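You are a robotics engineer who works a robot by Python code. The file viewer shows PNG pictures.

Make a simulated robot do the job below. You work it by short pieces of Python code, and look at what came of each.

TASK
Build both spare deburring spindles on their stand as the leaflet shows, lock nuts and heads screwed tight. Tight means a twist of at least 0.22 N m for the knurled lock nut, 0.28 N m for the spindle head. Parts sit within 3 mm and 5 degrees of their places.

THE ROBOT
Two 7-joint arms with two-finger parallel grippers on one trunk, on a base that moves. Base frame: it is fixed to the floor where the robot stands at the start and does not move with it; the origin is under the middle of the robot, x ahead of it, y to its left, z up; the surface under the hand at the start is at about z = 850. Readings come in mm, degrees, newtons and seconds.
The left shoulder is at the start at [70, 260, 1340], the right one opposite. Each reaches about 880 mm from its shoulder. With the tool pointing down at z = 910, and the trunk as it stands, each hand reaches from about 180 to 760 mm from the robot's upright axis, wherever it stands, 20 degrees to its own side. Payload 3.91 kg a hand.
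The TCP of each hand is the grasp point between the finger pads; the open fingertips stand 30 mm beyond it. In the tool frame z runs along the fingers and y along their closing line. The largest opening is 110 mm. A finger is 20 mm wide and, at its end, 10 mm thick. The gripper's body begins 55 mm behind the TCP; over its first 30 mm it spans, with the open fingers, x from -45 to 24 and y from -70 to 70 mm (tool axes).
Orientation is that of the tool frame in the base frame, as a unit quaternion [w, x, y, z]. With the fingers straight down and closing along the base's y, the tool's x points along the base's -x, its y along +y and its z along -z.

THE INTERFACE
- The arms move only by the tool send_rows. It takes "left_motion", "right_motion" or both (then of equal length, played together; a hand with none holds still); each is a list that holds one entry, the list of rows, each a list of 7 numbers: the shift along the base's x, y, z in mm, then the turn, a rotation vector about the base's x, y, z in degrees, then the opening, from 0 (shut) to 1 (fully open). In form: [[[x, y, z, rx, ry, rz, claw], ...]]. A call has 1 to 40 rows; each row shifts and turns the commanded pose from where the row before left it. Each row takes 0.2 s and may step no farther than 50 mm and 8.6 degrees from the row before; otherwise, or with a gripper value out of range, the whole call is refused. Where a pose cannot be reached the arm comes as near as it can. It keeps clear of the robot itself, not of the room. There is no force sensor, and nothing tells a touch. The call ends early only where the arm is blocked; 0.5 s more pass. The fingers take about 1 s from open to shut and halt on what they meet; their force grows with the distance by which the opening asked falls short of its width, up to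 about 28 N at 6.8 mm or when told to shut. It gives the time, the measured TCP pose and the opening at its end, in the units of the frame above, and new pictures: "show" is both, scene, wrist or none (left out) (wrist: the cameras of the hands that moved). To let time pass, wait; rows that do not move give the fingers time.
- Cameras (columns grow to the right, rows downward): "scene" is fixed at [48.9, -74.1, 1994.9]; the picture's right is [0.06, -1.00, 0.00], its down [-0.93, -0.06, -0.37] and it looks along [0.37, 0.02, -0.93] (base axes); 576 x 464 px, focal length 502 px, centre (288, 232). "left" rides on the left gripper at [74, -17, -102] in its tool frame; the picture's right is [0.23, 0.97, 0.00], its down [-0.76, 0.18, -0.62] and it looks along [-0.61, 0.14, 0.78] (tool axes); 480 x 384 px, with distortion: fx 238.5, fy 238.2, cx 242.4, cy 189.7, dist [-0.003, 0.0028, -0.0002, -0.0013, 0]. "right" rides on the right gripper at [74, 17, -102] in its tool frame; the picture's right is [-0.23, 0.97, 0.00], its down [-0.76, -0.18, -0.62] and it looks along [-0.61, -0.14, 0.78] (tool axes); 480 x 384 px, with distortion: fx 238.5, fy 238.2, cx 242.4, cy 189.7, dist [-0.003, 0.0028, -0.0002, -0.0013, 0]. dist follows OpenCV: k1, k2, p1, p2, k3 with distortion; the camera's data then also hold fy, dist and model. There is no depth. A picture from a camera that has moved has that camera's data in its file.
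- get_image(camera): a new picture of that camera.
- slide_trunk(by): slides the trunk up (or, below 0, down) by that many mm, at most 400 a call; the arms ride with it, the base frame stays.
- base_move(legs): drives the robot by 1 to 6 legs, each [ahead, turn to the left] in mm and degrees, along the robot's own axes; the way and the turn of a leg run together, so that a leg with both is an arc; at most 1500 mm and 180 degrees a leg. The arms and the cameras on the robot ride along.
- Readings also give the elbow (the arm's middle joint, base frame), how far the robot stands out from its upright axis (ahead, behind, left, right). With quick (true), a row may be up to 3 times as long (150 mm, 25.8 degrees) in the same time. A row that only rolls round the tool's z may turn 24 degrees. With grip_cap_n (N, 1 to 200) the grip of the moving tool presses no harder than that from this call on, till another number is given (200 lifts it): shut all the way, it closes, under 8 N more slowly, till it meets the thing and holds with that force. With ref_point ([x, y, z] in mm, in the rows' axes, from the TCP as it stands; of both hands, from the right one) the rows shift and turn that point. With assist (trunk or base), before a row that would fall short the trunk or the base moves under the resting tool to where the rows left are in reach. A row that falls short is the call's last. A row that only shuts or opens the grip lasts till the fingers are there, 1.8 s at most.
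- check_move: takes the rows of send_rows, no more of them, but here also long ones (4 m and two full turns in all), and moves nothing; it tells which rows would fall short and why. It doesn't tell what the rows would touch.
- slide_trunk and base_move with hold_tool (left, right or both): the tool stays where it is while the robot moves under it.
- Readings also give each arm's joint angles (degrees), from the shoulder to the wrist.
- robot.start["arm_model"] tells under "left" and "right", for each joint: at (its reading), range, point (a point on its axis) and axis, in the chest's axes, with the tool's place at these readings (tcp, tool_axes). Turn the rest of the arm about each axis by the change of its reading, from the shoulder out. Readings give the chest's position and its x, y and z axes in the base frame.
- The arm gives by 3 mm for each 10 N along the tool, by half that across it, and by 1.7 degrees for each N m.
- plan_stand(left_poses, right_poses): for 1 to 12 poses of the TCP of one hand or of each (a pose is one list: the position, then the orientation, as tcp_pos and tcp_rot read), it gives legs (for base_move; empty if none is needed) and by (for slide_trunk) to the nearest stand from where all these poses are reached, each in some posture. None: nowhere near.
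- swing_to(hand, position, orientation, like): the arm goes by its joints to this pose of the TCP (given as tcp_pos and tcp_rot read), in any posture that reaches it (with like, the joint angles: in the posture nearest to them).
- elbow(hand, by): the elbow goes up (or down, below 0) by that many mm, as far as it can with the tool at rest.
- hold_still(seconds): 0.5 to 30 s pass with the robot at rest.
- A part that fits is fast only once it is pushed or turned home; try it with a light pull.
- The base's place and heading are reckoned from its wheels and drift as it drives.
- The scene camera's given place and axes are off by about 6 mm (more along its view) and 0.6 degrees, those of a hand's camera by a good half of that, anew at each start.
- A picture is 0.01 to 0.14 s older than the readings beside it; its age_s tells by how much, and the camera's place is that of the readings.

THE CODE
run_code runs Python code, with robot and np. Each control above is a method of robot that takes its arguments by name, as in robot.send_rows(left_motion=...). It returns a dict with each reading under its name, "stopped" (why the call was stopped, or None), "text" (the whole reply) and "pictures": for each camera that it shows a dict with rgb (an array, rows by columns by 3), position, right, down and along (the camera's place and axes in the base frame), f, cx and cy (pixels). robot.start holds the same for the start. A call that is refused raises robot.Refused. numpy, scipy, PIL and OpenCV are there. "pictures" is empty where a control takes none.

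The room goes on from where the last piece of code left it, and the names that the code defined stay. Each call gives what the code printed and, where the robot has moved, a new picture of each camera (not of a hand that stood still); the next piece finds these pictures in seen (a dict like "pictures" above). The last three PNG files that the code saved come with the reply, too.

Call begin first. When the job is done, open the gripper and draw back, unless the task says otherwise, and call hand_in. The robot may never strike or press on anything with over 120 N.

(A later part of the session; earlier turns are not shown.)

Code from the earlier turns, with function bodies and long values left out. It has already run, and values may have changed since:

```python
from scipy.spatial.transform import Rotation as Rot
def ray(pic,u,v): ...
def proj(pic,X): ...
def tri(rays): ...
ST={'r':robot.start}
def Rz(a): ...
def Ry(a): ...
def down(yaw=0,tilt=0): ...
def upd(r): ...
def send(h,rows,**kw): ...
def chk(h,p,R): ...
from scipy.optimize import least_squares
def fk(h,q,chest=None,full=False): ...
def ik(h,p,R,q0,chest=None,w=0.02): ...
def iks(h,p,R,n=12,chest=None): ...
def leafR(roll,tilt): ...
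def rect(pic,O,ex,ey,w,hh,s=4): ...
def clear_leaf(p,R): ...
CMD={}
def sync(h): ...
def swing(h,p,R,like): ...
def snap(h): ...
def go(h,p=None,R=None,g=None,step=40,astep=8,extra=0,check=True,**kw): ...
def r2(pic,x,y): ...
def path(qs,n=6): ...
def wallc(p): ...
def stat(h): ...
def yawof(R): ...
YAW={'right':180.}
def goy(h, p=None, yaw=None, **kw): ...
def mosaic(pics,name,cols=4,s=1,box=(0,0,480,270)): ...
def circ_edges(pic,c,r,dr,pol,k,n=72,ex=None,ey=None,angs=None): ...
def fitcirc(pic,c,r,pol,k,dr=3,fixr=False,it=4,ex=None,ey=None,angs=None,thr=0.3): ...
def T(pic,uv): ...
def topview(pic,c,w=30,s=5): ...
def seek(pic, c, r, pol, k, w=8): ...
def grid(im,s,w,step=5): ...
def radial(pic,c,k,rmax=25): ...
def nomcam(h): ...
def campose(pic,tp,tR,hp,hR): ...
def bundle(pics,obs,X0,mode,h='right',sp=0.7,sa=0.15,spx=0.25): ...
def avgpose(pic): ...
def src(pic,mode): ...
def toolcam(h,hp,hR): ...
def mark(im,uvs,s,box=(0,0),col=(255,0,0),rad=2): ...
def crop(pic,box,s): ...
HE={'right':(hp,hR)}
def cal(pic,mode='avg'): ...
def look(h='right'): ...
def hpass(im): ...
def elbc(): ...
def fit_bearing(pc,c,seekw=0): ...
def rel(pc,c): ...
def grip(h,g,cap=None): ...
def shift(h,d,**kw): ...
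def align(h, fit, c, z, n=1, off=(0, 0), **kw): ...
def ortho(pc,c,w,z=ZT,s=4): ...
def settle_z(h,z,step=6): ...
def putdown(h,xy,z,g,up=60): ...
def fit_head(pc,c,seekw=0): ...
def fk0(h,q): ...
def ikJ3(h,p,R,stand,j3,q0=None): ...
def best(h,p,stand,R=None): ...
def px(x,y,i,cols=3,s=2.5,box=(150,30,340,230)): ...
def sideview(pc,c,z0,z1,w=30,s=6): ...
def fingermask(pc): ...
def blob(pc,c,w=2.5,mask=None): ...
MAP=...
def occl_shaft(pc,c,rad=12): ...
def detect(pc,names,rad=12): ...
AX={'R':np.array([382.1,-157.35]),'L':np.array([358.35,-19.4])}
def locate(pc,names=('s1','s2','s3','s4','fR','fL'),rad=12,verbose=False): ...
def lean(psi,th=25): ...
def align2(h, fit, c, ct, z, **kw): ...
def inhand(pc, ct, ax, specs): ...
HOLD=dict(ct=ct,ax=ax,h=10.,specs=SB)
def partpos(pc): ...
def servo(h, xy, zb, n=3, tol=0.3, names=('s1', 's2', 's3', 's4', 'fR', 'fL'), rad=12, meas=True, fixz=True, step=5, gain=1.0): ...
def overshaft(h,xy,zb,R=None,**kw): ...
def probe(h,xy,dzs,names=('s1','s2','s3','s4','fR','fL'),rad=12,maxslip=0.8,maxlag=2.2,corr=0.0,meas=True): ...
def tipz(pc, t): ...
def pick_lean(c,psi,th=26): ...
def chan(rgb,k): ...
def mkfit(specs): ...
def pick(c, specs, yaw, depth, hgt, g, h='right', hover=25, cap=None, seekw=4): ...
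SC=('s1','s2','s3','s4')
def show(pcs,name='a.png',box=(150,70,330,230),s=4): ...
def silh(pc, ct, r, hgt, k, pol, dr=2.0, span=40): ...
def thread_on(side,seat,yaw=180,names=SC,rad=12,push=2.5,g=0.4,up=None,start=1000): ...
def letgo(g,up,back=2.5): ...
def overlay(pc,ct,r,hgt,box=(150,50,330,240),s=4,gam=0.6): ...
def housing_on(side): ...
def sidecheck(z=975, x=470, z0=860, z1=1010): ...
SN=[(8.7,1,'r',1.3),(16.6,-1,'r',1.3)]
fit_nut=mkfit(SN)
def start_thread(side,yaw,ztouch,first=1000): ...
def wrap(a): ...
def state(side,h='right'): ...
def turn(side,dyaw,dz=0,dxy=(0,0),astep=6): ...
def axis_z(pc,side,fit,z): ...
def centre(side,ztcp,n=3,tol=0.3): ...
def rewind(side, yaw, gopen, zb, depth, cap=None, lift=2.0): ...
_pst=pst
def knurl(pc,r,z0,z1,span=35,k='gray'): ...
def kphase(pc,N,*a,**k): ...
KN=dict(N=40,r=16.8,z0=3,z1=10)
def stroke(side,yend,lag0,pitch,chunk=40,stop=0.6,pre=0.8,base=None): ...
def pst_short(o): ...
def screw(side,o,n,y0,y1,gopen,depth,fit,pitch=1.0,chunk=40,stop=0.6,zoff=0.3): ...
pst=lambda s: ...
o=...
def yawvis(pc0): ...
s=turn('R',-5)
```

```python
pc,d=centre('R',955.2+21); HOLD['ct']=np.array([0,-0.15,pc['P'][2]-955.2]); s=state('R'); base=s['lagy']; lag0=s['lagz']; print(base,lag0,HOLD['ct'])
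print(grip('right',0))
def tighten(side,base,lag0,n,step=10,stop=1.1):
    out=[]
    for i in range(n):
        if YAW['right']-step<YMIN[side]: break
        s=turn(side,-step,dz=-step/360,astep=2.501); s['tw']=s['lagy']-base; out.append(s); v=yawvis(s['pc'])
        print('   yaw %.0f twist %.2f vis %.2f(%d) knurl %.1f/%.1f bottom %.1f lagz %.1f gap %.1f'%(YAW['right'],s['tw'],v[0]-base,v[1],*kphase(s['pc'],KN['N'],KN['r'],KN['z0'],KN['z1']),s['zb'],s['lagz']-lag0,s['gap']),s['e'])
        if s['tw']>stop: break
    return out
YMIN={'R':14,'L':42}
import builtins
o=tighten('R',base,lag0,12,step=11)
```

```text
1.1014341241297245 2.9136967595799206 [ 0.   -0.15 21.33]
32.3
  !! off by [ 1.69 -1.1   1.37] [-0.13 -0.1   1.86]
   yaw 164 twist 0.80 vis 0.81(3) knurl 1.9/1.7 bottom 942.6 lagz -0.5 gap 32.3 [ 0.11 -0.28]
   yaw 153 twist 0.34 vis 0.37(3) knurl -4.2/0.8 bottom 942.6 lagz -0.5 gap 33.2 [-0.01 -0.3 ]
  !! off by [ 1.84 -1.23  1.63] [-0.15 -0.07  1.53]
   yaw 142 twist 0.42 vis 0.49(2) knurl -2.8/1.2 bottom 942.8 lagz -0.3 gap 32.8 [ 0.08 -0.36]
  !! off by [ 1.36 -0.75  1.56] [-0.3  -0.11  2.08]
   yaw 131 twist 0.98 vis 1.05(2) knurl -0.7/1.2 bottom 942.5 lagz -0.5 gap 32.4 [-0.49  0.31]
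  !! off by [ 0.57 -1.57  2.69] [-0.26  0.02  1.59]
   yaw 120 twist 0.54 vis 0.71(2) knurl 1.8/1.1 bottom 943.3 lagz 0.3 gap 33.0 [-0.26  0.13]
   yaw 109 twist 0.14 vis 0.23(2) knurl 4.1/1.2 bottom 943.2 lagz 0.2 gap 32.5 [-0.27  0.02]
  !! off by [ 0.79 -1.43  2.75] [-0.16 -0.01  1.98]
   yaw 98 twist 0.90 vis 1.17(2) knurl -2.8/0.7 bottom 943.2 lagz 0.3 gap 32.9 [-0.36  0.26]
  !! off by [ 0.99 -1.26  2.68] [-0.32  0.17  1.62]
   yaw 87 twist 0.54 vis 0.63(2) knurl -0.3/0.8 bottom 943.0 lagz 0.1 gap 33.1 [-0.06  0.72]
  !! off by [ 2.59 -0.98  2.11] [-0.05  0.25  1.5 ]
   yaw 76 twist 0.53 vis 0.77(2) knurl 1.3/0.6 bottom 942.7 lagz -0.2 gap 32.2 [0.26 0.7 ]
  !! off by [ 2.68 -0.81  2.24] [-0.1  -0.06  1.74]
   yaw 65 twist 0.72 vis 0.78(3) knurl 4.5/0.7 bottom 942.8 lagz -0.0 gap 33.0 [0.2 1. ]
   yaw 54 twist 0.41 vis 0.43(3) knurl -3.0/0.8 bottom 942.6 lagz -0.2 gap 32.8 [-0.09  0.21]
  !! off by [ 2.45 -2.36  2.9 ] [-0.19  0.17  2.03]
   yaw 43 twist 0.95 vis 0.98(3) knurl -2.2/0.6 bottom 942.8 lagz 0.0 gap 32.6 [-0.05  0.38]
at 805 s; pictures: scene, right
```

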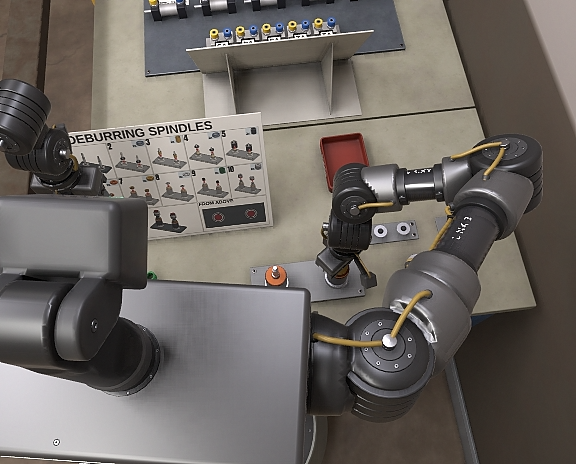

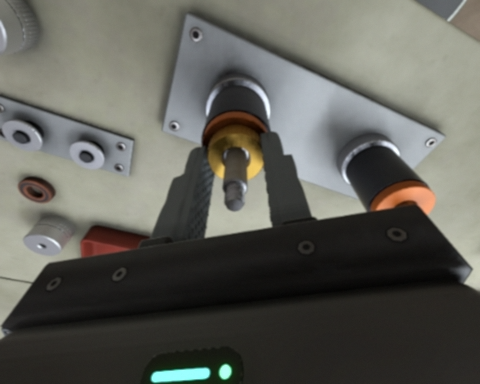

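```python
grip('right',0.45); shift('right',[0,0,85],step=20); goy('right',None,180)
def resync(h='right'):
    # take out the slow drift between my record of the command and the arm
    pc=look(h); p,R=CMD[h]; dy=wrap(yawof(pc['R'])-yawof(R)); CMD[h]=(p,Rz(dy)@R); go(h,p,R); print('resync',dy)
resync()
o=sidecheck(955,465)
```

```text
resync 1.1302802259657483
[array([ 549.19, -173.56, 1000.48]), array([ 585.15, -141.88,  998.72])]
at 820 s; pictures: scene, right, a.png
```

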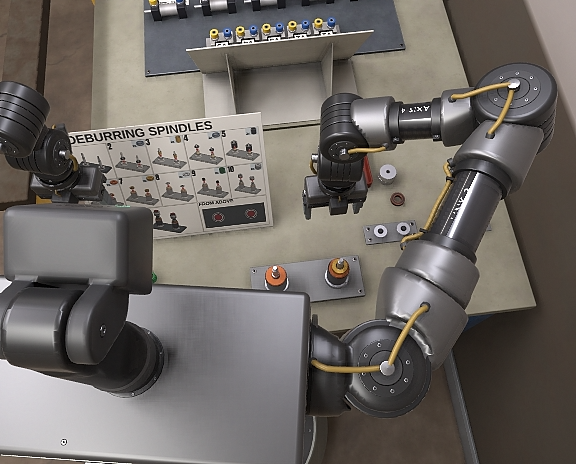

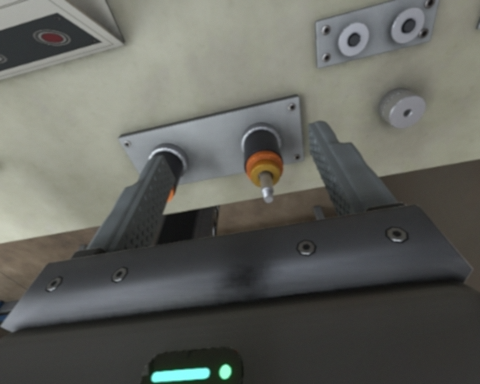

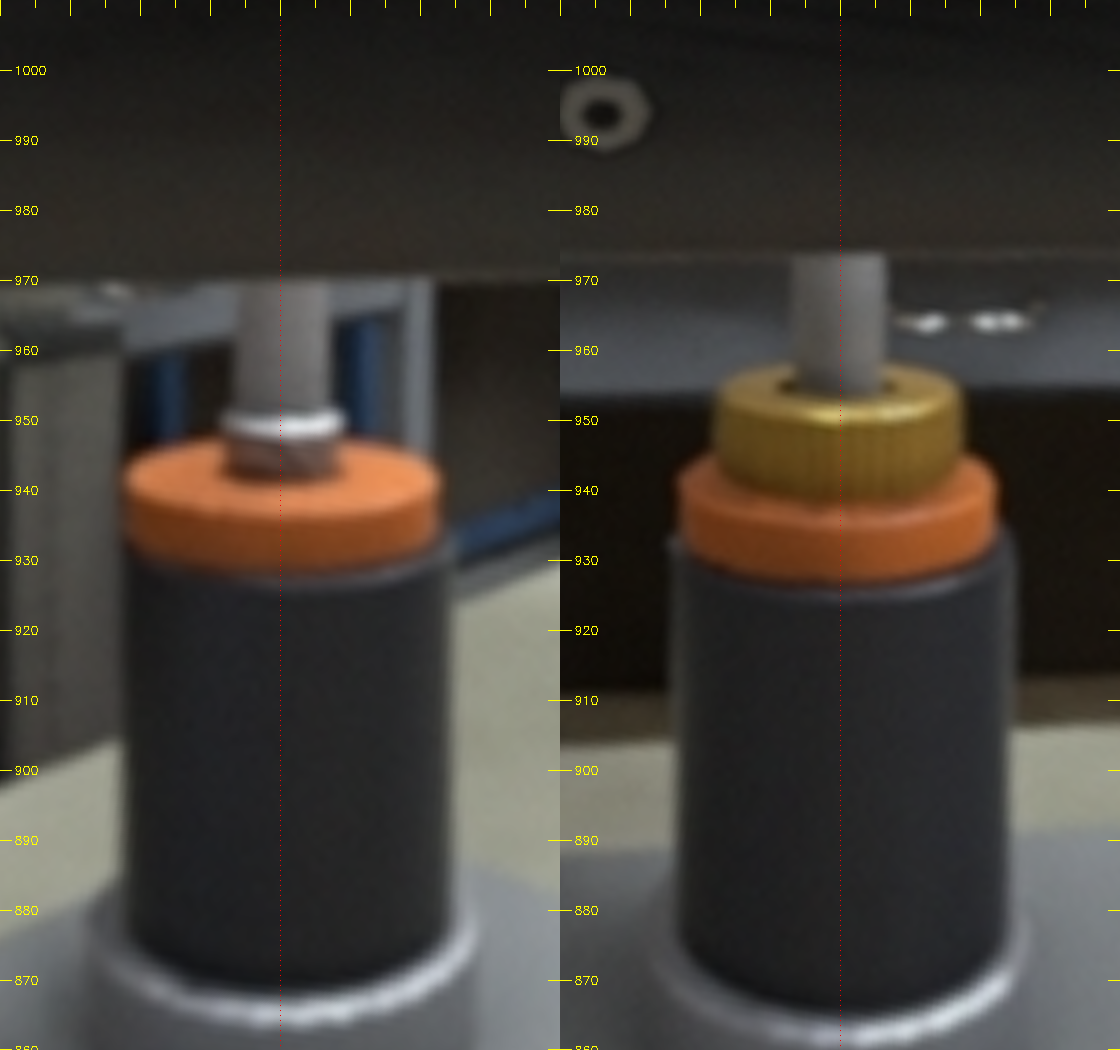

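```python
goy('right',[450,-200,1060],180)
goy('left',[400,340,1040],180,g=0.48); goy('left',[350,338,960])
a,b=pick([336.5,337.2,863.2],SN,180,9,12,0.48,h='left'); zp=a['P'][2]
goy('left',[390,300,960]); goy('left',[425,98,950]); putdown('left',[425,98],zp+0.2,0.48,up=80)
goy('left',[390,340,1030])
goy('right',[425,98,1060],180,g=0.48); goy('right',[425,98,950]); pc=look(); c,info=fit_nut(pc,np.array([425,97,863.3]),6); print(c,info)
a,b=pick(c,SN,180,9.3,12,0.48); ct=HOLD['ct']
print(silh(b,ct,17,12,'yellow',-1))
mosaic([overlay(a,ct,17,12,gam=1),overlay(b,ct,17,12,gam=1)],'a.png',2)
goy('right',[425,98,1055])
```

```text
left [332.9 337.  920.7] z [ 0.  0. -1.] yaw -179.9 gap 53.2 J [69.1, 35.1, -123.3, 127.3, -61.3, -40.3, -2.4] elb-wall 1068 cz 1406.2
  part [336.73 336.89 863.2 ] shift [  3.06  -0.55 -21.96] [ 8.7   1.   16.46  1.  ]
  part [336.01 337.55 863.2 ] shift [ -0.47   0.07 -10.58] [ 8.74  1.   16.53  0.99]
  part [336.73 336.83 863.2 ] shift [-0.58  1.29 -2.38] [ 8.73  1.   16.48  1.  ]
gap 32.1 TCP [335.4  336.84 883.39] ct [ 0.74  0.07 20.19] ax [-0.  0. -1.] [ 8.68  1.   16.43  1.  ]
lifted [ 0.75  0.05 20.19] [ 8.71  1.   16.34  0.97] 32.1
  down at [421.95  97.19 884.74]
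[422.84  98.45 863.3 ] [ 8.47  1.   16.56  1.  ]
right [423.5  97.4 921.3] z [ 0.  0. -1.] yaw 179.9 gap 52.2 J [74.6, -7.4, -122.7, 91.1, -59.5, -16.0, 8.0] elb-wall 428 cz 1423.1
  part [423.03  98.33 863.3 ] shift [  0.07   0.51 -23.44] [ 8.49  1.   16.53  1.  ]
  part [423.21  98.17 863.3 ] shift [ -1.09  -0.09 -12.43] [ 8.51  1.   16.58  0.94]
  part [422.43  98.64 863.3 ] shift [-0.6   0.71 -2.14] [ 8.63  1.   16.76  0.72]
  !! off by [ 1.28 -1.79  5.01] [ 0.11 -0.23 -0.11]
gap 32.3 TCP [422.09  98.52 884.98] ct [-0.04 -0.3  21.68] ax [ 0. -0. -1.] [ 8.62  1.   15.91  0.54]
lifted [ 1.67 -0.89 21.69] [ 9.16  0.51 15.67  0.71] 32.3
(np.float64(0.606270575838082), array([-1.56,  0.57]))
at 849 s; pictures: scene, right, left, a.png
```

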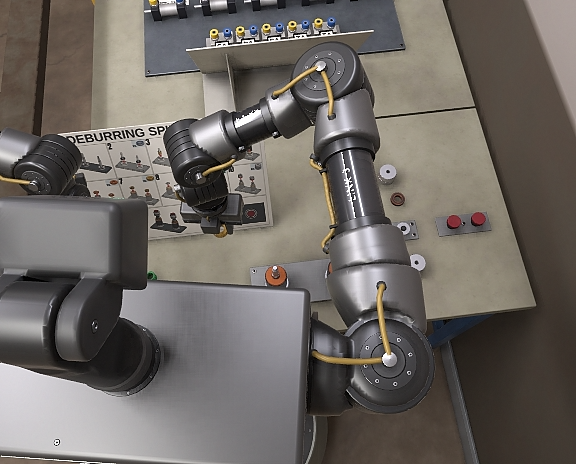

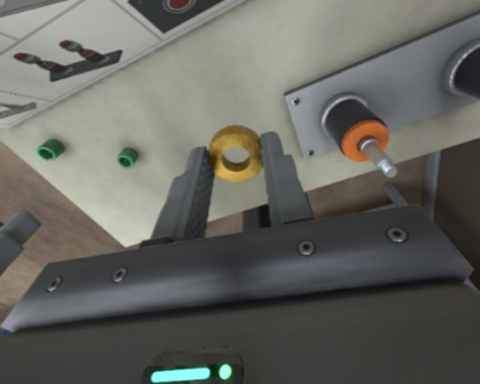

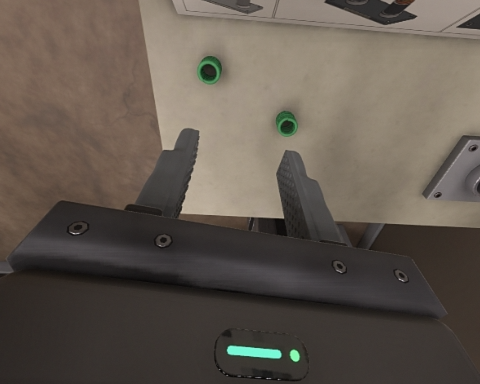

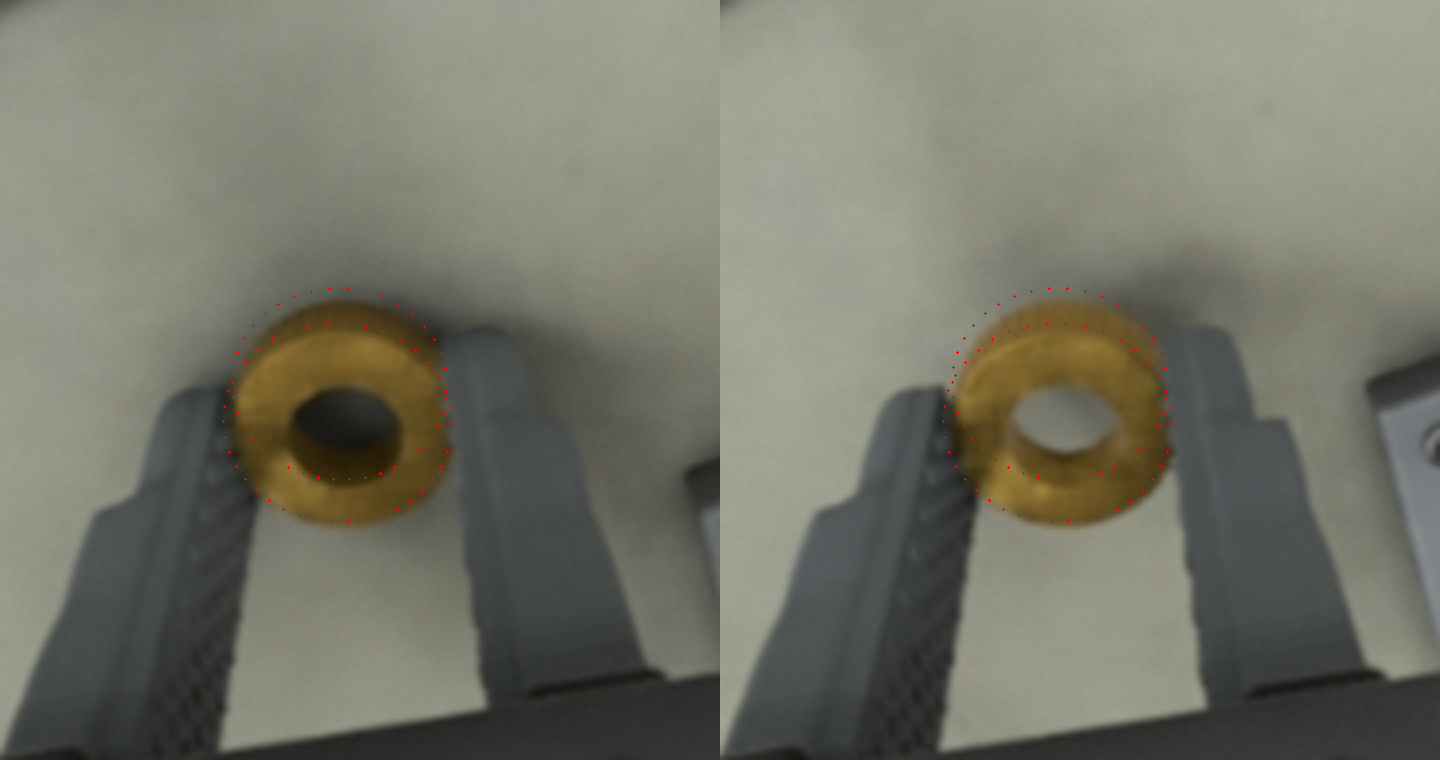

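```python
HOLD['ct']=np.array([0.15,-0.15,21.7])
def rebase(h='right'):
    pc=look(h); p,R=CMD[h]; d=pc['P']-p; CMD[h]=(p+d,R); print('rebase',d)
rebase()
a,pc=start_thread('L',360,951)
s=state('L'); _pst(s)
o=stroke('L',45,s['lagz']-1.9,1.0,35,0.9,pre=1.7); pst_short(o)
for i in range(3):
    shift('right',[0,0,2],check=False); s=state('L'); _pst(s)
    if s['zb']>o[-1]['zb']+1.5: break
show([a,pc,o[-1]['pc'],s['pc']])
```

```text
rebase [ 0.72 -1.15  3.1 ]
right [ 360.   -19.1 1044.6] z [-0.  0. -1.] yaw -0.1 gap 32.3 J [89.7, 6.4, -118.6, 133.4, -68.5, -19.3, -147.3] elb-wall 336 cz 1414.4
  bottom z 1010.7 err [-0.31  0.06] lm 3  lag [-0.06  0.24  0.66]
  bottom z 999.9 err [-0.91 -0.94] lm 3  lag [-0.89 -0.71  0.57]
  bottom z 1000.7 err [0.29 0.27] lm 3  lag [-0.34 -0.17  1.25]
  bottom z 985.0 err [0.65 0.67] lm 3  lag [0.02 0.26 0.55]
  bottom z 985.3 err [0.58 0.65] lm 3  lag [0.4  0.71 0.85]
  bottom z 954.6 err [0.01 0.27] lm 3  lag [-0.15  0.31  0.43]
  bottom z 953.0 err [ 0.25 -0.59] lm 3 slip [0. 0. 0.] lag -0.0 gap 32.3 
  bottom z 951.7 err [ 0.51 -0.52] lm 3 slip [0. 0. 0.] lag 0.1 gap 32.3 
  bottom z 950.4 err [-0.25  0.32] lm 3 slip [0. 0. 0.] lag 0.3 gap 32.3 
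  bottom z 949.4 err [-0.12  0.05] lm 3 slip [0. 0. 0.] lag 0.8 gap 32.3 
  bottom z 949.3 err [-0.15  0.09] lm 3 slip [0. 0. 0.] lag 2.2 gap 32.3 
  -> contact
  yaw 360 bottom 949.3 err [-0.15  0.09] lagz 2.6 twist lag -0.03 (-0.12) gap 32.3 dxy [-0.19  0.03] lm 3 J7 -156
   bottoms [949.3 947.9 947.1 946.5 946.4 946.6 946.  946.6 946.3 946.2] twist [ 0.   -0.05 -0.05  0.   -0.04  0.05  0.02 -0.23  0.12 -0.17] base -0.03 lagz [2.6 1.2 1.  1.  1.5 2.3 1.9 2.8 2.4 2.5] gap [32.3, 32.3, 32.3] yaw 45.0
   knurl [-1.6 -1.3 -2.6 -4.3 -4.5 -4.1 -4.2 -3.9 -3.7 -3.4]
  yaw 45 bottom 946.2 err [-0.47 -0.51] lagz 0.4 twist lag -0.31 (-0.33) gap 32.3 dxy [-0.49 -0.57] lm 1 J7 159
  yaw 45 bottom 946.3 err [-0.4  -0.46] lagz -1.5 twist lag -0.27 (-0.33) gap 32.3 dxy [-0.42 -0.52] lm 1 J7 159
  yaw 45 bottom 946.3 err [-0.39 -0.57] lagz -3.4 twist lag -0.27 (-0.33) gap 32.3 dxy [-0.41 -0.63] lm 1 J7 159
at 880 s; pictures: scene, right, a.png
```

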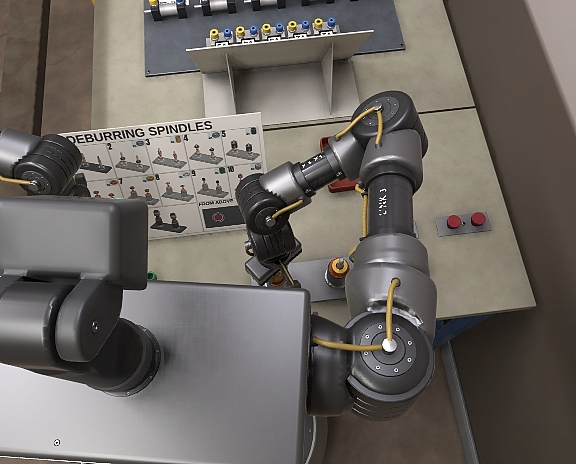

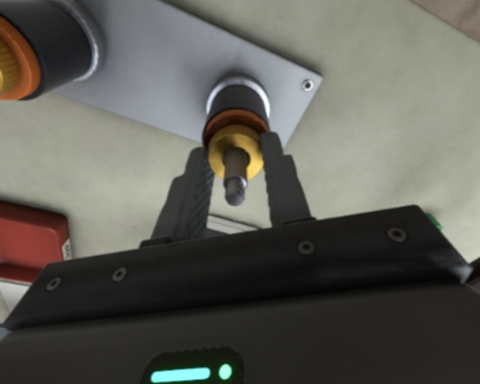

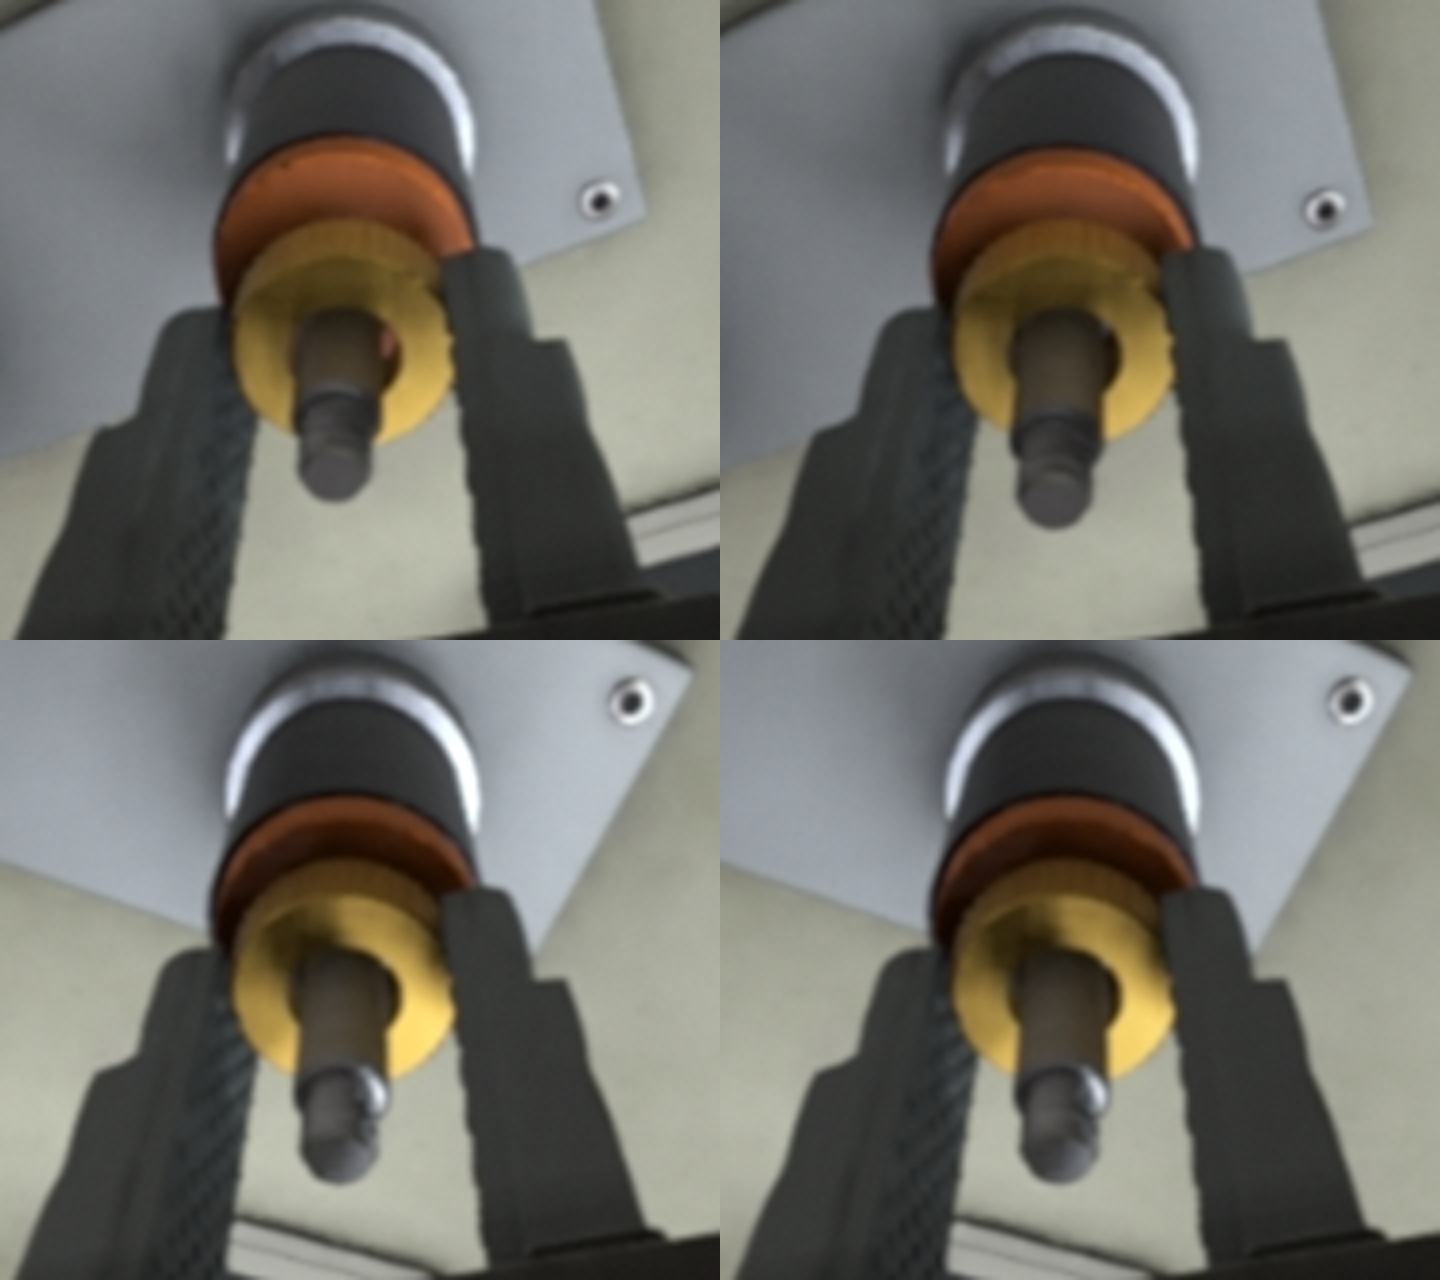

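```python
shift('right',[0,0,-3.5],check=False)
o=screw('L',o,6,360,40,0.42,9,fit_nut,chunk=40,stop=0.55)
show([o[0]['pc'],o[-1]['pc']])
```

```text
regrip: off [ 0.55  0.29 -0.75] gap 33.1 free lag 0.1
   assumed top 958.2, by camera 958.3
   bottoms [946.1 946.  945.7 945.2 945.6 945.6 945.  945.  945. ] twist [ 0.    0.08 -0.1  -0.32 -0.24 -0.36 -0.09 -0.22 -0.4 ] base 0.26 lagz [-0.   0.4  0.5  0.3  1.1  1.2  0.4  0.8  1. ] gap [33.1, 33.1, 33.1] yaw 40.0
   knurl [-1.7 -1.7 -3.4  4.4  4.4 -4.2 -4.  -4.  -3.2]
regrip: off [-0.47 -0.44 -0.31] gap 32.7 free lag 0.8
   assumed top 957.4, by camera 957.4
   bottoms [945.3 945.  944.5 944.2 944.3 943.9 944.2 943.9 943.7] twist [ 0.    0.28  0.2   0.21  0.15  0.09  0.11 -0.02  0.11] base 0.14 lagz [0.7 0.9 0.9 1.1 1.6 1.2 1.9 1.5 1.5] gap [32.7, 32.5, 32.5] yaw 40.0
   knurl [3.  4.5 1.8 1.7 2.2 2.6 3.1 3.1 3.5]
regrip: off [ 0.17  0.23 -0.34] gap 33.2 free lag 0.6
   assumed top 956.2, by camera 956.4
   bottoms [943.9 943.8 943.7 943.  943.2 943.  943.6 943.  942.8] twist [ 0.   -0.12 -0.29  0.02 -0.17 -0.13 -0.36 -0.3  -0.4 ] base 0.65 lagz [0.4 0.9 1.2 0.7 1.4 1.3 2.1 1.3 1.2] gap [33.2, 33.0, 33.0] yaw 40.0
   knurl [ 0.7  0.9 -1.6 -3.  -3.3 -2.9 -3.  -2.9 -1.9]
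regrip: off [0.34 0.11 0.18] gap 33.1 free lag 0.5
   assumed top 955.7, by camera 955.9
   bottoms [943.6 943.5 942.7 942.5 942.  941.3 940.3 939.  938.8] twist [0.   0.06 0.13 0.02 0.28 0.04 0.31 0.34 0.15] base 0.76 lagz [ 0.5  0.9  0.4  0.8  0.8  0.5 -0.  -0.7 -0.3] gap [33.1, 32.6, 32.9] yaw 40.0
   knurl [ 3.4  3.5  1.6  0.1 -0.6  4.5  0.3 -3.4  0.7]
regrip: off [-0.27  0.31  0.07] gap 32.4 free lag -1.2
   assumed top 954.8, by camera 955.2
  !! off by [-0.16 -0.21 -1.16] [-0.17  0.55  1.57]
   bottoms [942.8 942.4] twist [0.   0.64] base 0.97 lagz [-1.2 -1. ] gap [32.4] yaw 320.0
   knurl [-1.6  0.6]
at 1010 s; pictures: scene, right, a.png
```

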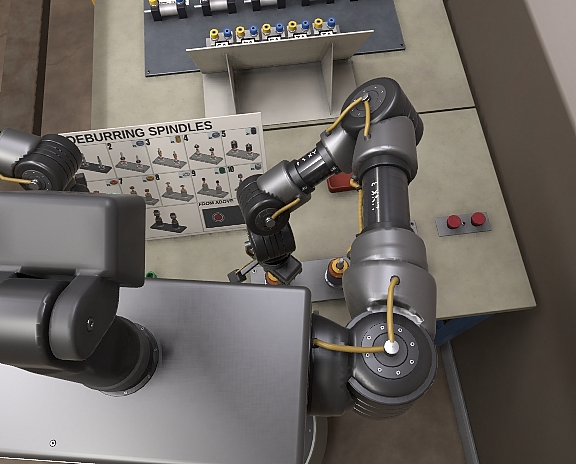

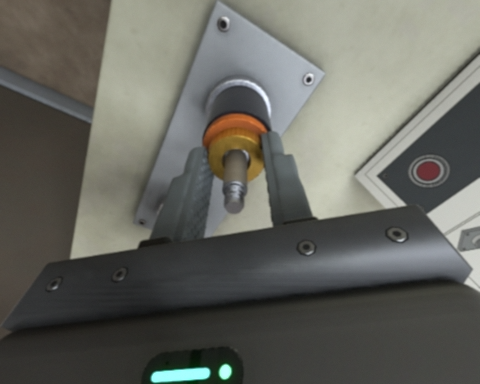

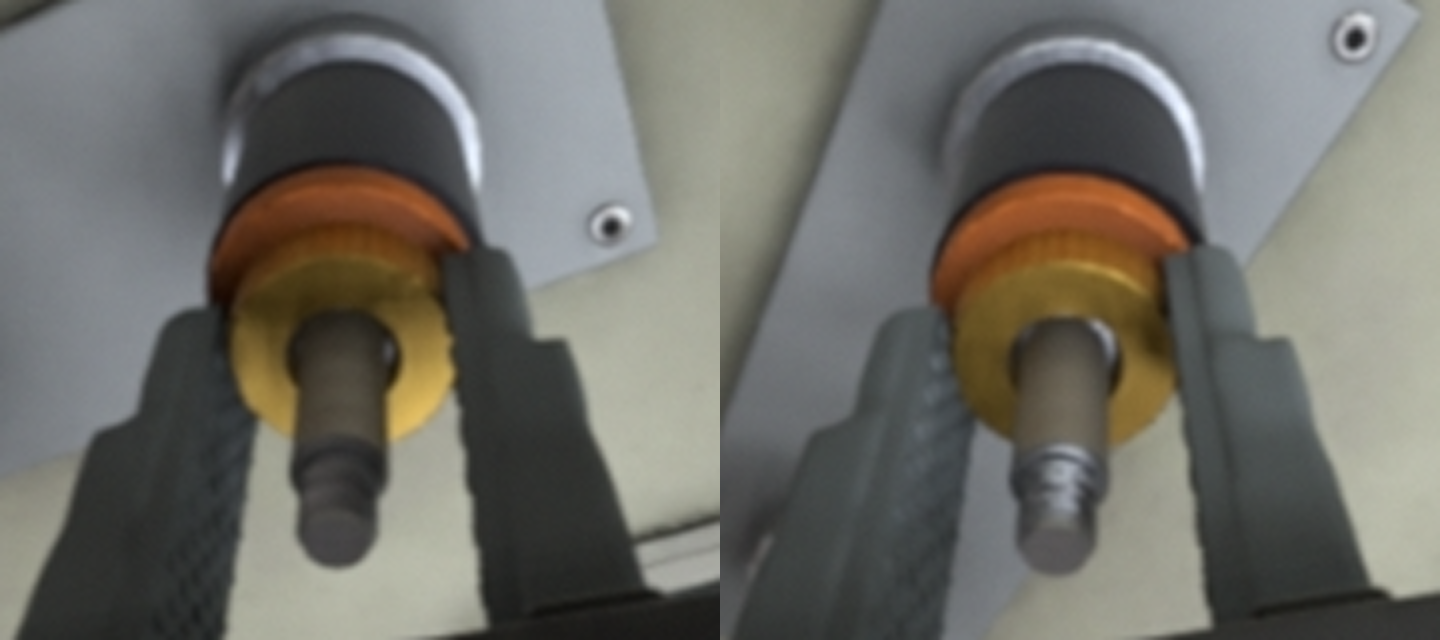

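```python
shift('right',[0,0,1.0],check=False)
o2=tighten('L',0.97,-1.2,9,step=11,stop=1.3)
grip('right',0.45); s=state('L'); print('free twist',s['lagy'],yawvis(s['pc']),axis_z(s['pc'],'L',fit_nut,955))
shift('right',[0,0,85],step=20); goy('right',None,180); resync(); rebase()
```

```text
!! off by [-0.16 -0.21 -2.16] [-0.06  0.51  1.46]
   yaw 309 twist 0.15 vis 0.32(2) knurl 2.7/1.2 bottom 943.3 lagz 0.1 gap 33.2 [-0.68  0.08]
  !! off by [-0.5  -0.37 -1.2 ] [-0.1   0.06  1.84]
   yaw 298 twist 0.85 vis 1.03(2) knurl -4.3/1.1 bottom 943.0 lagz -0.1 gap 32.4 [-0.41  0.02]
   yaw 287 twist 0.29 vis 0.38(2) knurl -4.0/0.5 bottom 942.9 lagz -0.2 gap 33.2 [-0.46  1.  ]
   yaw 276 twist 0.30 vis 0.51(2) knurl -3.6/0.6 bottom 943.1 lagz -0.0 gap 32.7 [-0.18  0.46]
  !! off by [-0.22 -0.18 -0.11] [0.25 0.07 1.51]
   yaw 265 twist 0.59 vis 0.78(2) knurl -1.6/0.6 bottom 942.8 lagz -0.2 gap 32.4 [-0.01 -0.14]
   yaw 254 twist 0.40 vis 0.42(3) knurl -0.1/1.5 bottom 943.1 lagz 0.1 gap 33.3 [ 0.1  -0.12]
   yaw 243 twist 0.05 vis 0.09(3) knurl 1.8/1.9 bottom 943.4 lagz 0.4 gap 32.4 [0.7  0.51]
   yaw 232 twist 0.66 vis 0.71(3) knurl 3.2/1.6 bottom 943.3 lagz 0.3 gap 32.8 [0.76 0.39]
   yaw 221 twist 0.41 vis 0.45(3) knurl -3.9/1.4 bottom 943.2 lagz 0.2 gap 33.3 [1.23 0.41]
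free twist 0.7829263709564884 (np.float64(0.7640004209089284), 3) (np.float64(955.3475897901313), array([ 8.63,  0.64, 16.71,  0.54]))
resync 0.5910041665539438
rebase [ 0.59  0.29 -1.97]
at 1027 s; pictures: scene, right
```

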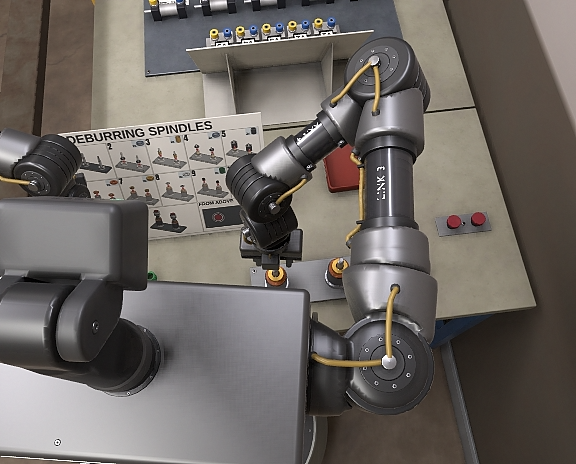

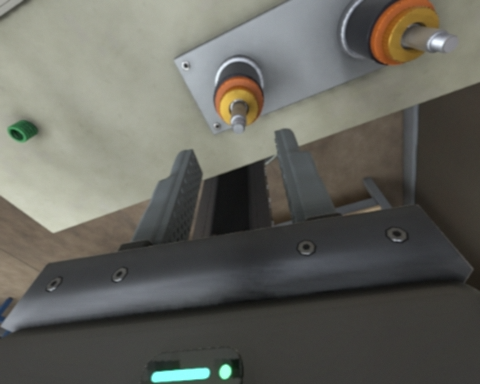

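```python
goy('right',[440,-120,1060]); goy('right',[505,-280,1040],180,g=0.7); goy('right',[508,-283,945],180); a=look(); stat('right')
goy('right',[508,-283,935],100); b=look()
goy('right',[508,-283,935],260); c=look()
goy('right',[540,-280,960],190); go('right',[550,-275,915],Rz(10)@Ry(25)@down(180)); d=look(); stat('right')
go('right',[540,-280,960],down(190))
mosaic([a,b,c,d],'a.png',2,3,(120,20,360,220))
```

```text
right [ 508.6 -284.3  945.3] z [ 0.01  0.   -1.  ] yaw -179.9 gap 77.4 J [80.8, 45.9, -122.1, 95.9, -51.7, -10.3, -42.6] elb-wall 119 cz 1418.1
right [ 551.4 -274.2  916. ] z [-0.41 -0.08 -0.91] yaw -169.9 gap 77.4 J [73.0, 19.4, -122.3, 43.5, -76.1, 22.1, -74.9] elb-wall 257 cz 1412.4
at 1046 s; pictures: scene, right, a.png
```

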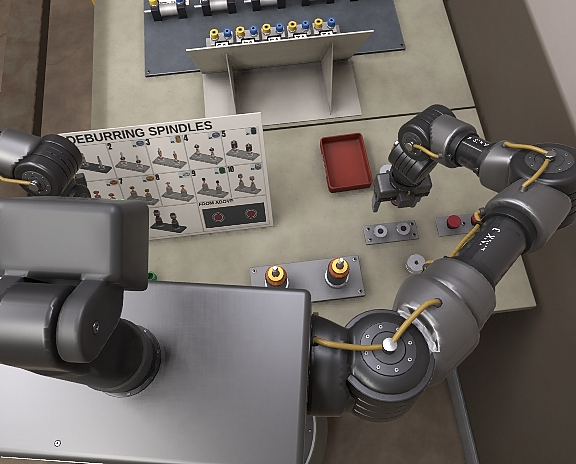

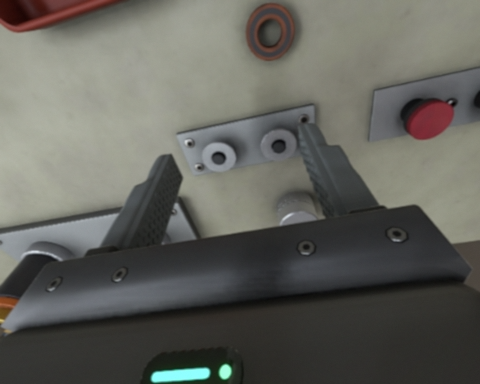

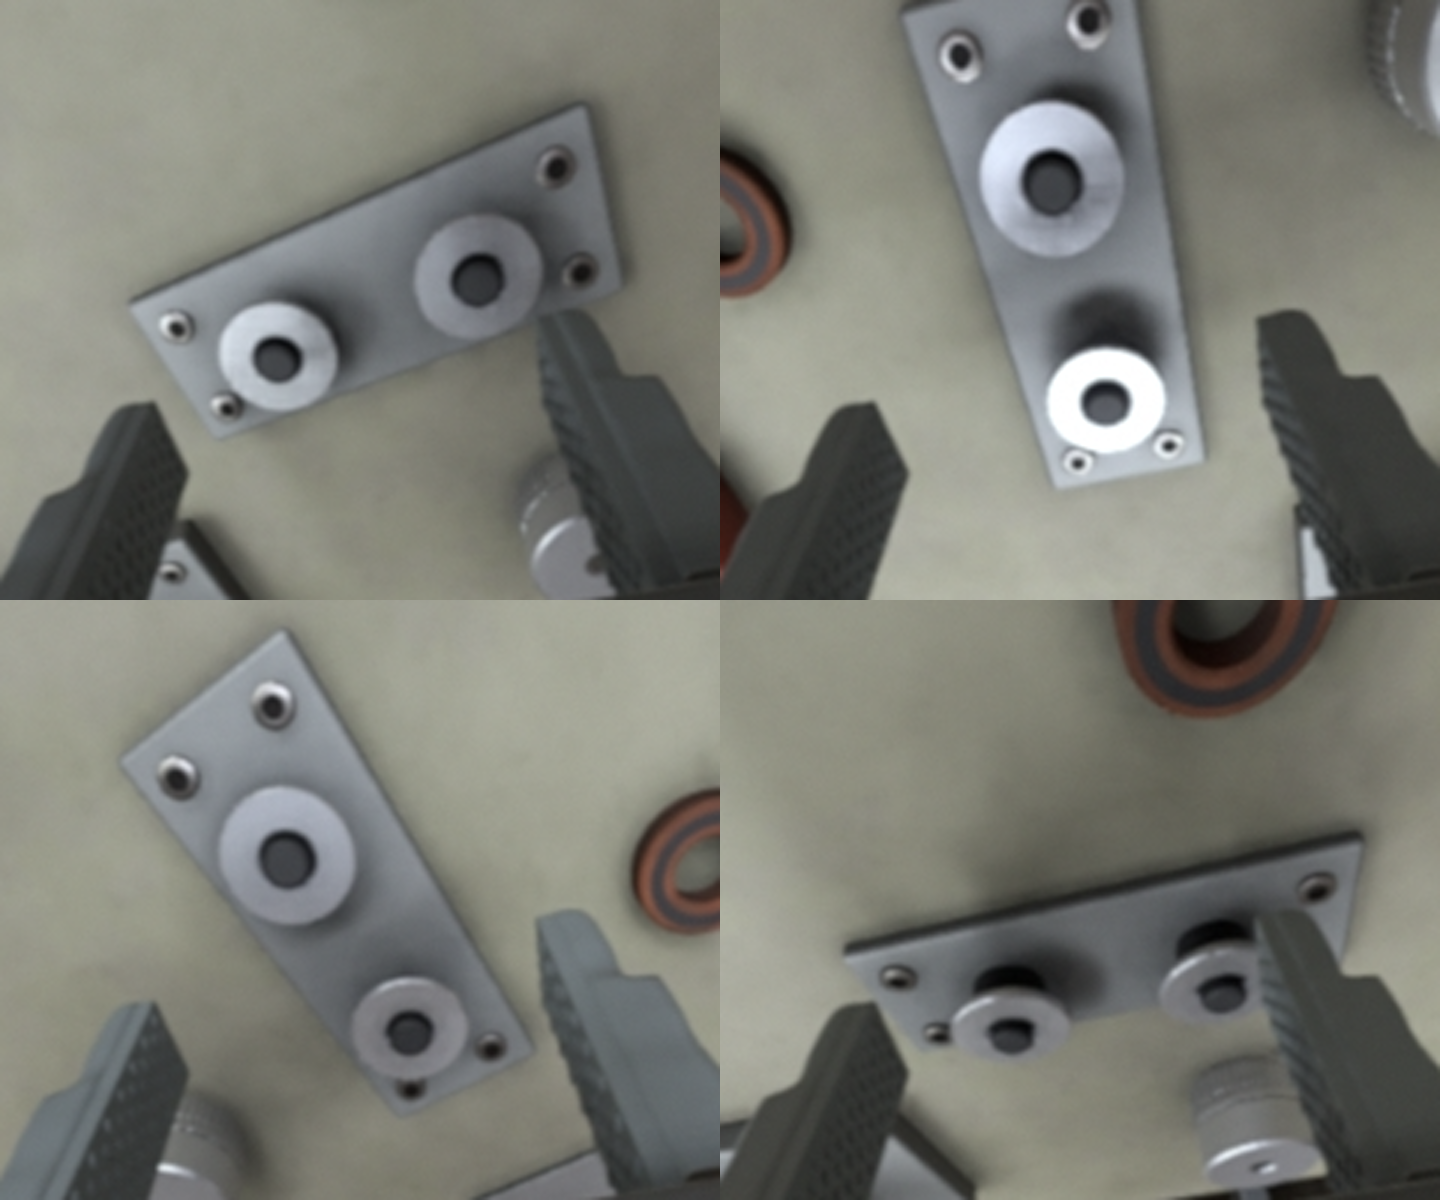

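```python
def px2(x,y,i): return px(x,y,i,2,3,(120,20,360,220))
wA=tri([ray(q,*px2(x,y,i)) for i,(q,x,y) in enumerate([(a,278,357),(b,1106,400),(c,287,855),(d,1011,1025)])]); wB=tri([ray(q,*px2(x,y,i)) for i,(q,x,y) in enumerate([(a,478,276),(b,1052,179),(c,410,1028)])]); print(wA,wB)
SW=[(15,-1,'b',1.5),(6.7,1,'gray',1.0)]; fit_w=mkfit(SW)
WW=[]
for h0 in (wA[0],wB[0]):
    for it in range(2):
        res=[fit_w(q,h0,2) for q in (a,b,c)]; h0,e=tri([ray(q,*proj(q,r[0])[0]) for q,r in zip((a,b,c),res)])
    print(h0,np.array(e),res); WW.append(h0)
wA,wB=WW
mosaic([grid(topview(b,wA,25,9),9,25),grid(topview(c,wA,25,9),9,25),sideview(d,wA,840,890,25,9)],'a.png',3)
```

```text
(array([ 500.68, -261.01,  868.84]), [0.475183425288172, 0.15206272314112304, 0.17037168279498258, 0.3526372031704167]) (array([ 510.41, -316.83,  869.25]), [0.3016283825575283, 0.2071707184955659, 0.14663801395340545])
[ 500.91 -261.35  871.54] [0.29 0.24 0.09] [(array([ 500.84, -261.06,  871.54]), array([15.65,  0.99,  6.69,  1.  ])), (array([ 500.98, -261.61,  871.54]), array([15.75,  0.99,  6.75,  1.  ])), (array([ 500.85, -261.43,  871.54]), array([15.73,  1.  ,  6.78,  1.  ]))]
[ 510.31 -316.48  871.66] [0.33 0.25 0.11] [(array([ 510.25, -316.15,  871.66]), array([15.7 ,  1.  ,  6.77,  1.  ])), (array([ 510.36, -316.73,  871.66]), array([15.57,  0.94,  6.76,  1.  ])), (array([ 510.29, -316.6 ,  871.66]), array([16.02,  0.85,  6.82,  0.97]))]
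at 1046 s; pictures: a.png
```

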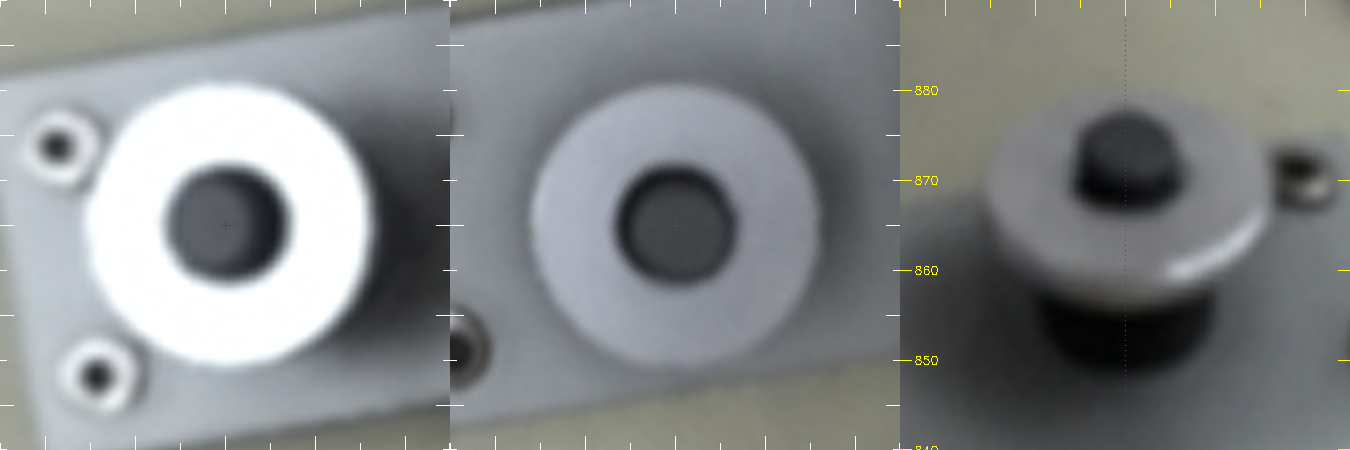

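```python
YAW['right']=190
SW=[(15.7,-1,'b',1.3),(6.75,1,'gray',1.0)]
wA[2]=871; wB[2]=871
a,b=pick(wA,SW,180,5,3,0.42); ct=HOLD['ct']
print(inhand(b,ct,HOLD['ax'],[(15.7,0,'blue',1.3)]),inhand(b,ct,HOLD['ax'],[(6.75,0,'blue',1.0)]))
mosaic([overlay(a,ct,15.7,3,gam=1),overlay(b,ct,15.7,3,gam=1)],'a.png',2)
goy('right',[500,-255,1055])
```

```text
right [ 501.1 -264.7  926.3] z [ 0. -0. -1.] yaw -179.9 gap 46.4 J [71.2, 46.3, -107.6, 95.5, -59.8, -15.8, -43.9] elb-wall 121 cz 1412.0
  part [ 500.54 -261.58  871.  ] shift [ -0.78   2.9  -20.79] [15.62  1.    6.76  1.  ]
  part [ 501.03 -260.97  871.  ] shift [-0.36 -1.36 -7.53] [15.64  0.74  6.84  0.92]
  part [ 500.49 -261.28  871.  ] shift [ 0.21 -0.49 -2.25] [15.72  0.76  6.9   0.93]
gap 30.5 TCP [ 500.43 -261.44  895.86] ct [-0.27 -0.54 24.86] ax [-0.  0. -1.] [15.64  0.72  6.9   0.85]
lifted [-0.03 -0.33 24.86] [15.38  0.71  7.25  0.78] 30.5
(array([-0.25, -0.22, 24.86]), array([15.58,  0.65])) (array([ 0.97, -0.38, 24.86]), array([7.08, 0.58]))
at 1053 s; pictures: scene, right, a.png
```

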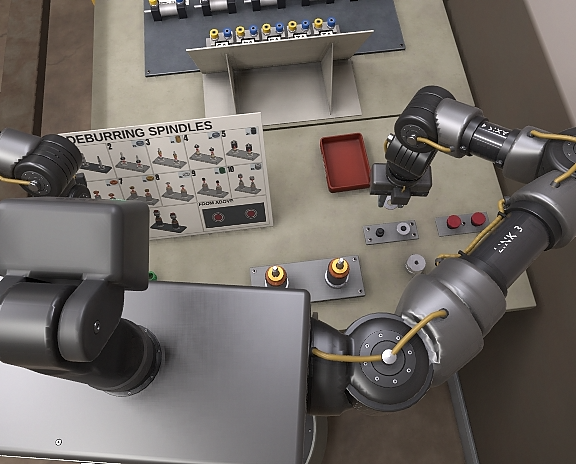

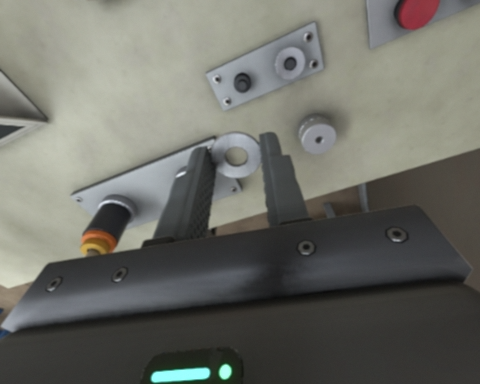

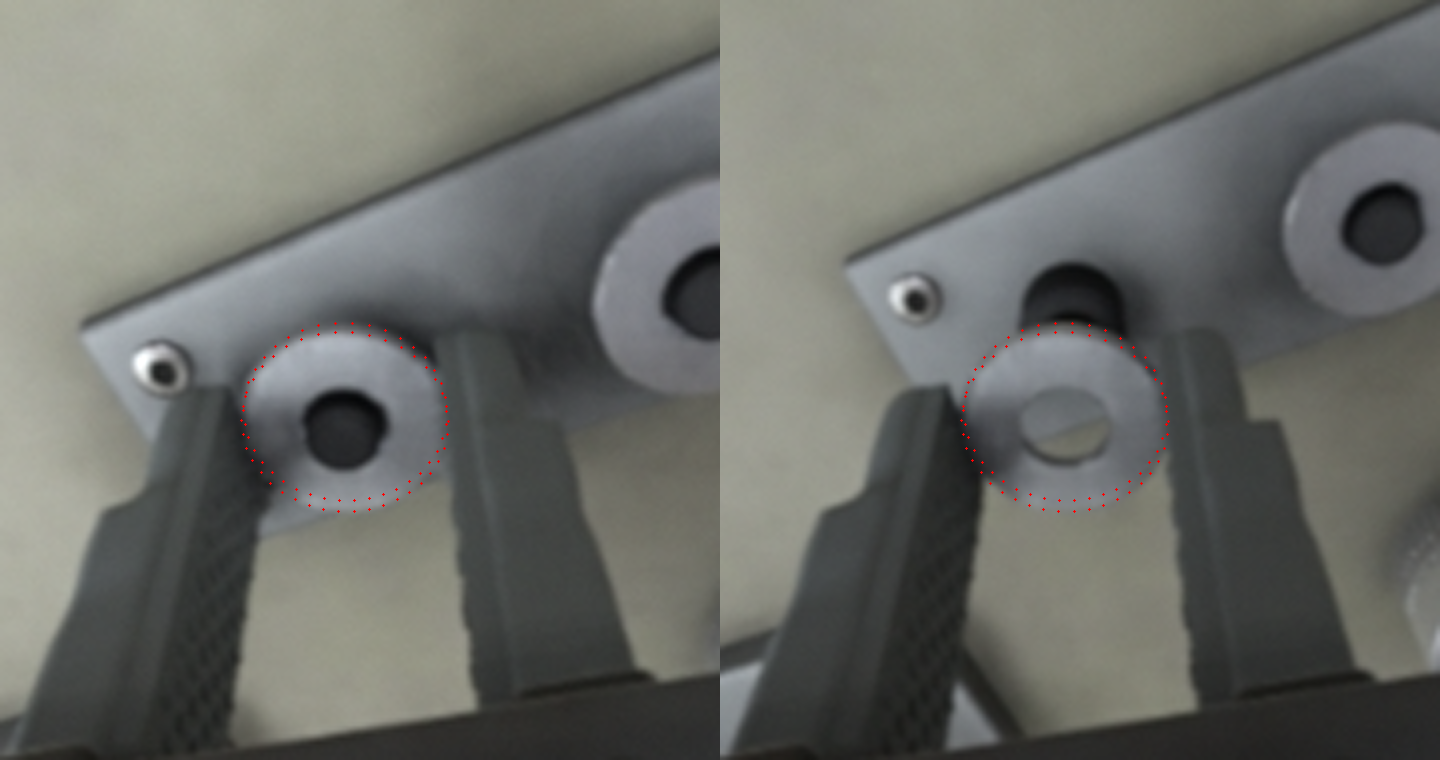

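```python
HOLD['ct']=np.array([-0.2,-0.2,24.9])
def washer_on(side):
    xy=AX[side]
    goy('right',np.r_[xy,1012+HOLD['h']+HOLD['ct'][2]],180); stat('right')
    pc=servo('right',xy,999,names=SC,n=3,tol=0.5,gain=0.7,meas=False,rad=26)
    shift('right',[0,0,-11],step=4); pc=servo('right',xy,988,names=SC,n=4,tol=0.35,gain=0.7,meas=False,rad=26); a=pc
    pc,ok=probe('right',xy,[2,2,2,2,3,5,6,5],SC,rad=26,corr=0.3,meas=False,maxlag=2.0)
    if not ok: return a,pc,False
    zs=955.3+max(0,30-HOLD['ct'][2]-HOLD['h'])+0.3
    shift('right',[0,0,zs-(partpos(pc)[2]-HOLD['h'])],step=2,check=False); s=state(side); _pst(s)
    return a,s['pc'],True
a,pc,ok=washer_on('L'); print(ok); show([a,pc])
```

```text
right [ 359.8  -17.5 1037.9] z [-0. -0. -1.] yaw -179.9 gap 30.5 J [89.2, 6.5, -117.5, 133.1, -69.7, -19.1, 32.5] elb-wall 334 cz 1408.7
  bottom z 1010.7 err [1.69 2.1 ] lm 1  lag [ 1.89  1.95 -1.27]
  bottom z 1000.2 err [-0.45 -0.76] lm 1  lag [ 0.93  0.57 -0.05]
  bottom z 998.7 err [-0.35 -0.71] lm 1  lag [ 0.73  0.09 -0.32]
  bottom z 999.7 err [-0.15  0.1 ] lm 1  lag [0.68 0.4  0.38]
  bottom z 989.0 err [-0.25 -0.07] lm 1  lag [0.57 0.24 0.65]
  bottom z 987.9 err [-0.06 -0.21] lm 1 slip [0. 0. 0.] lag 0.9 gap 30.4 
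  bottom z 984.9 err [0.26 0.11] lm 1 slip [0. 0. 0.] lag -0.1 gap 30.4 
  bottom z 983.5 err [0.76 0.18] lm 1 slip [0. 0. 0.] lag 0.5 gap 30.4 
  bottom z 982.1 err [ 0.69 -0.15] lm 1 slip [0. 0. 0.] lag 1.1 gap 30.4 
  bottom z 979.1 err [-0.17 -0.76] lm 1 slip [0. 0. 0.] lag 1.1 gap 30.4 
  bottom z 973.5 err [-0.31  0.06] lm 1 slip [0. 0. 0.] lag 0.5 gap 30.4 
  bottom z 967.4 err [-0.47 -0.01] lm 1 slip [0. 0. 0.] lag 0.5 gap 30.4 
  bottom z 961.6 err [-0.52  0.16] lm 1 slip [0. 0. 0.] lag -0.4 gap 30.4 
  yaw 180 bottom 958.4 err [-0.11 -0.02] lagz 1.0 twist lag 0.14 (0.11) gap 30.4 dxy [0.85 0.04] lm 1 J7 26
True
at 1065 s; pictures: scene, right, a.png
```

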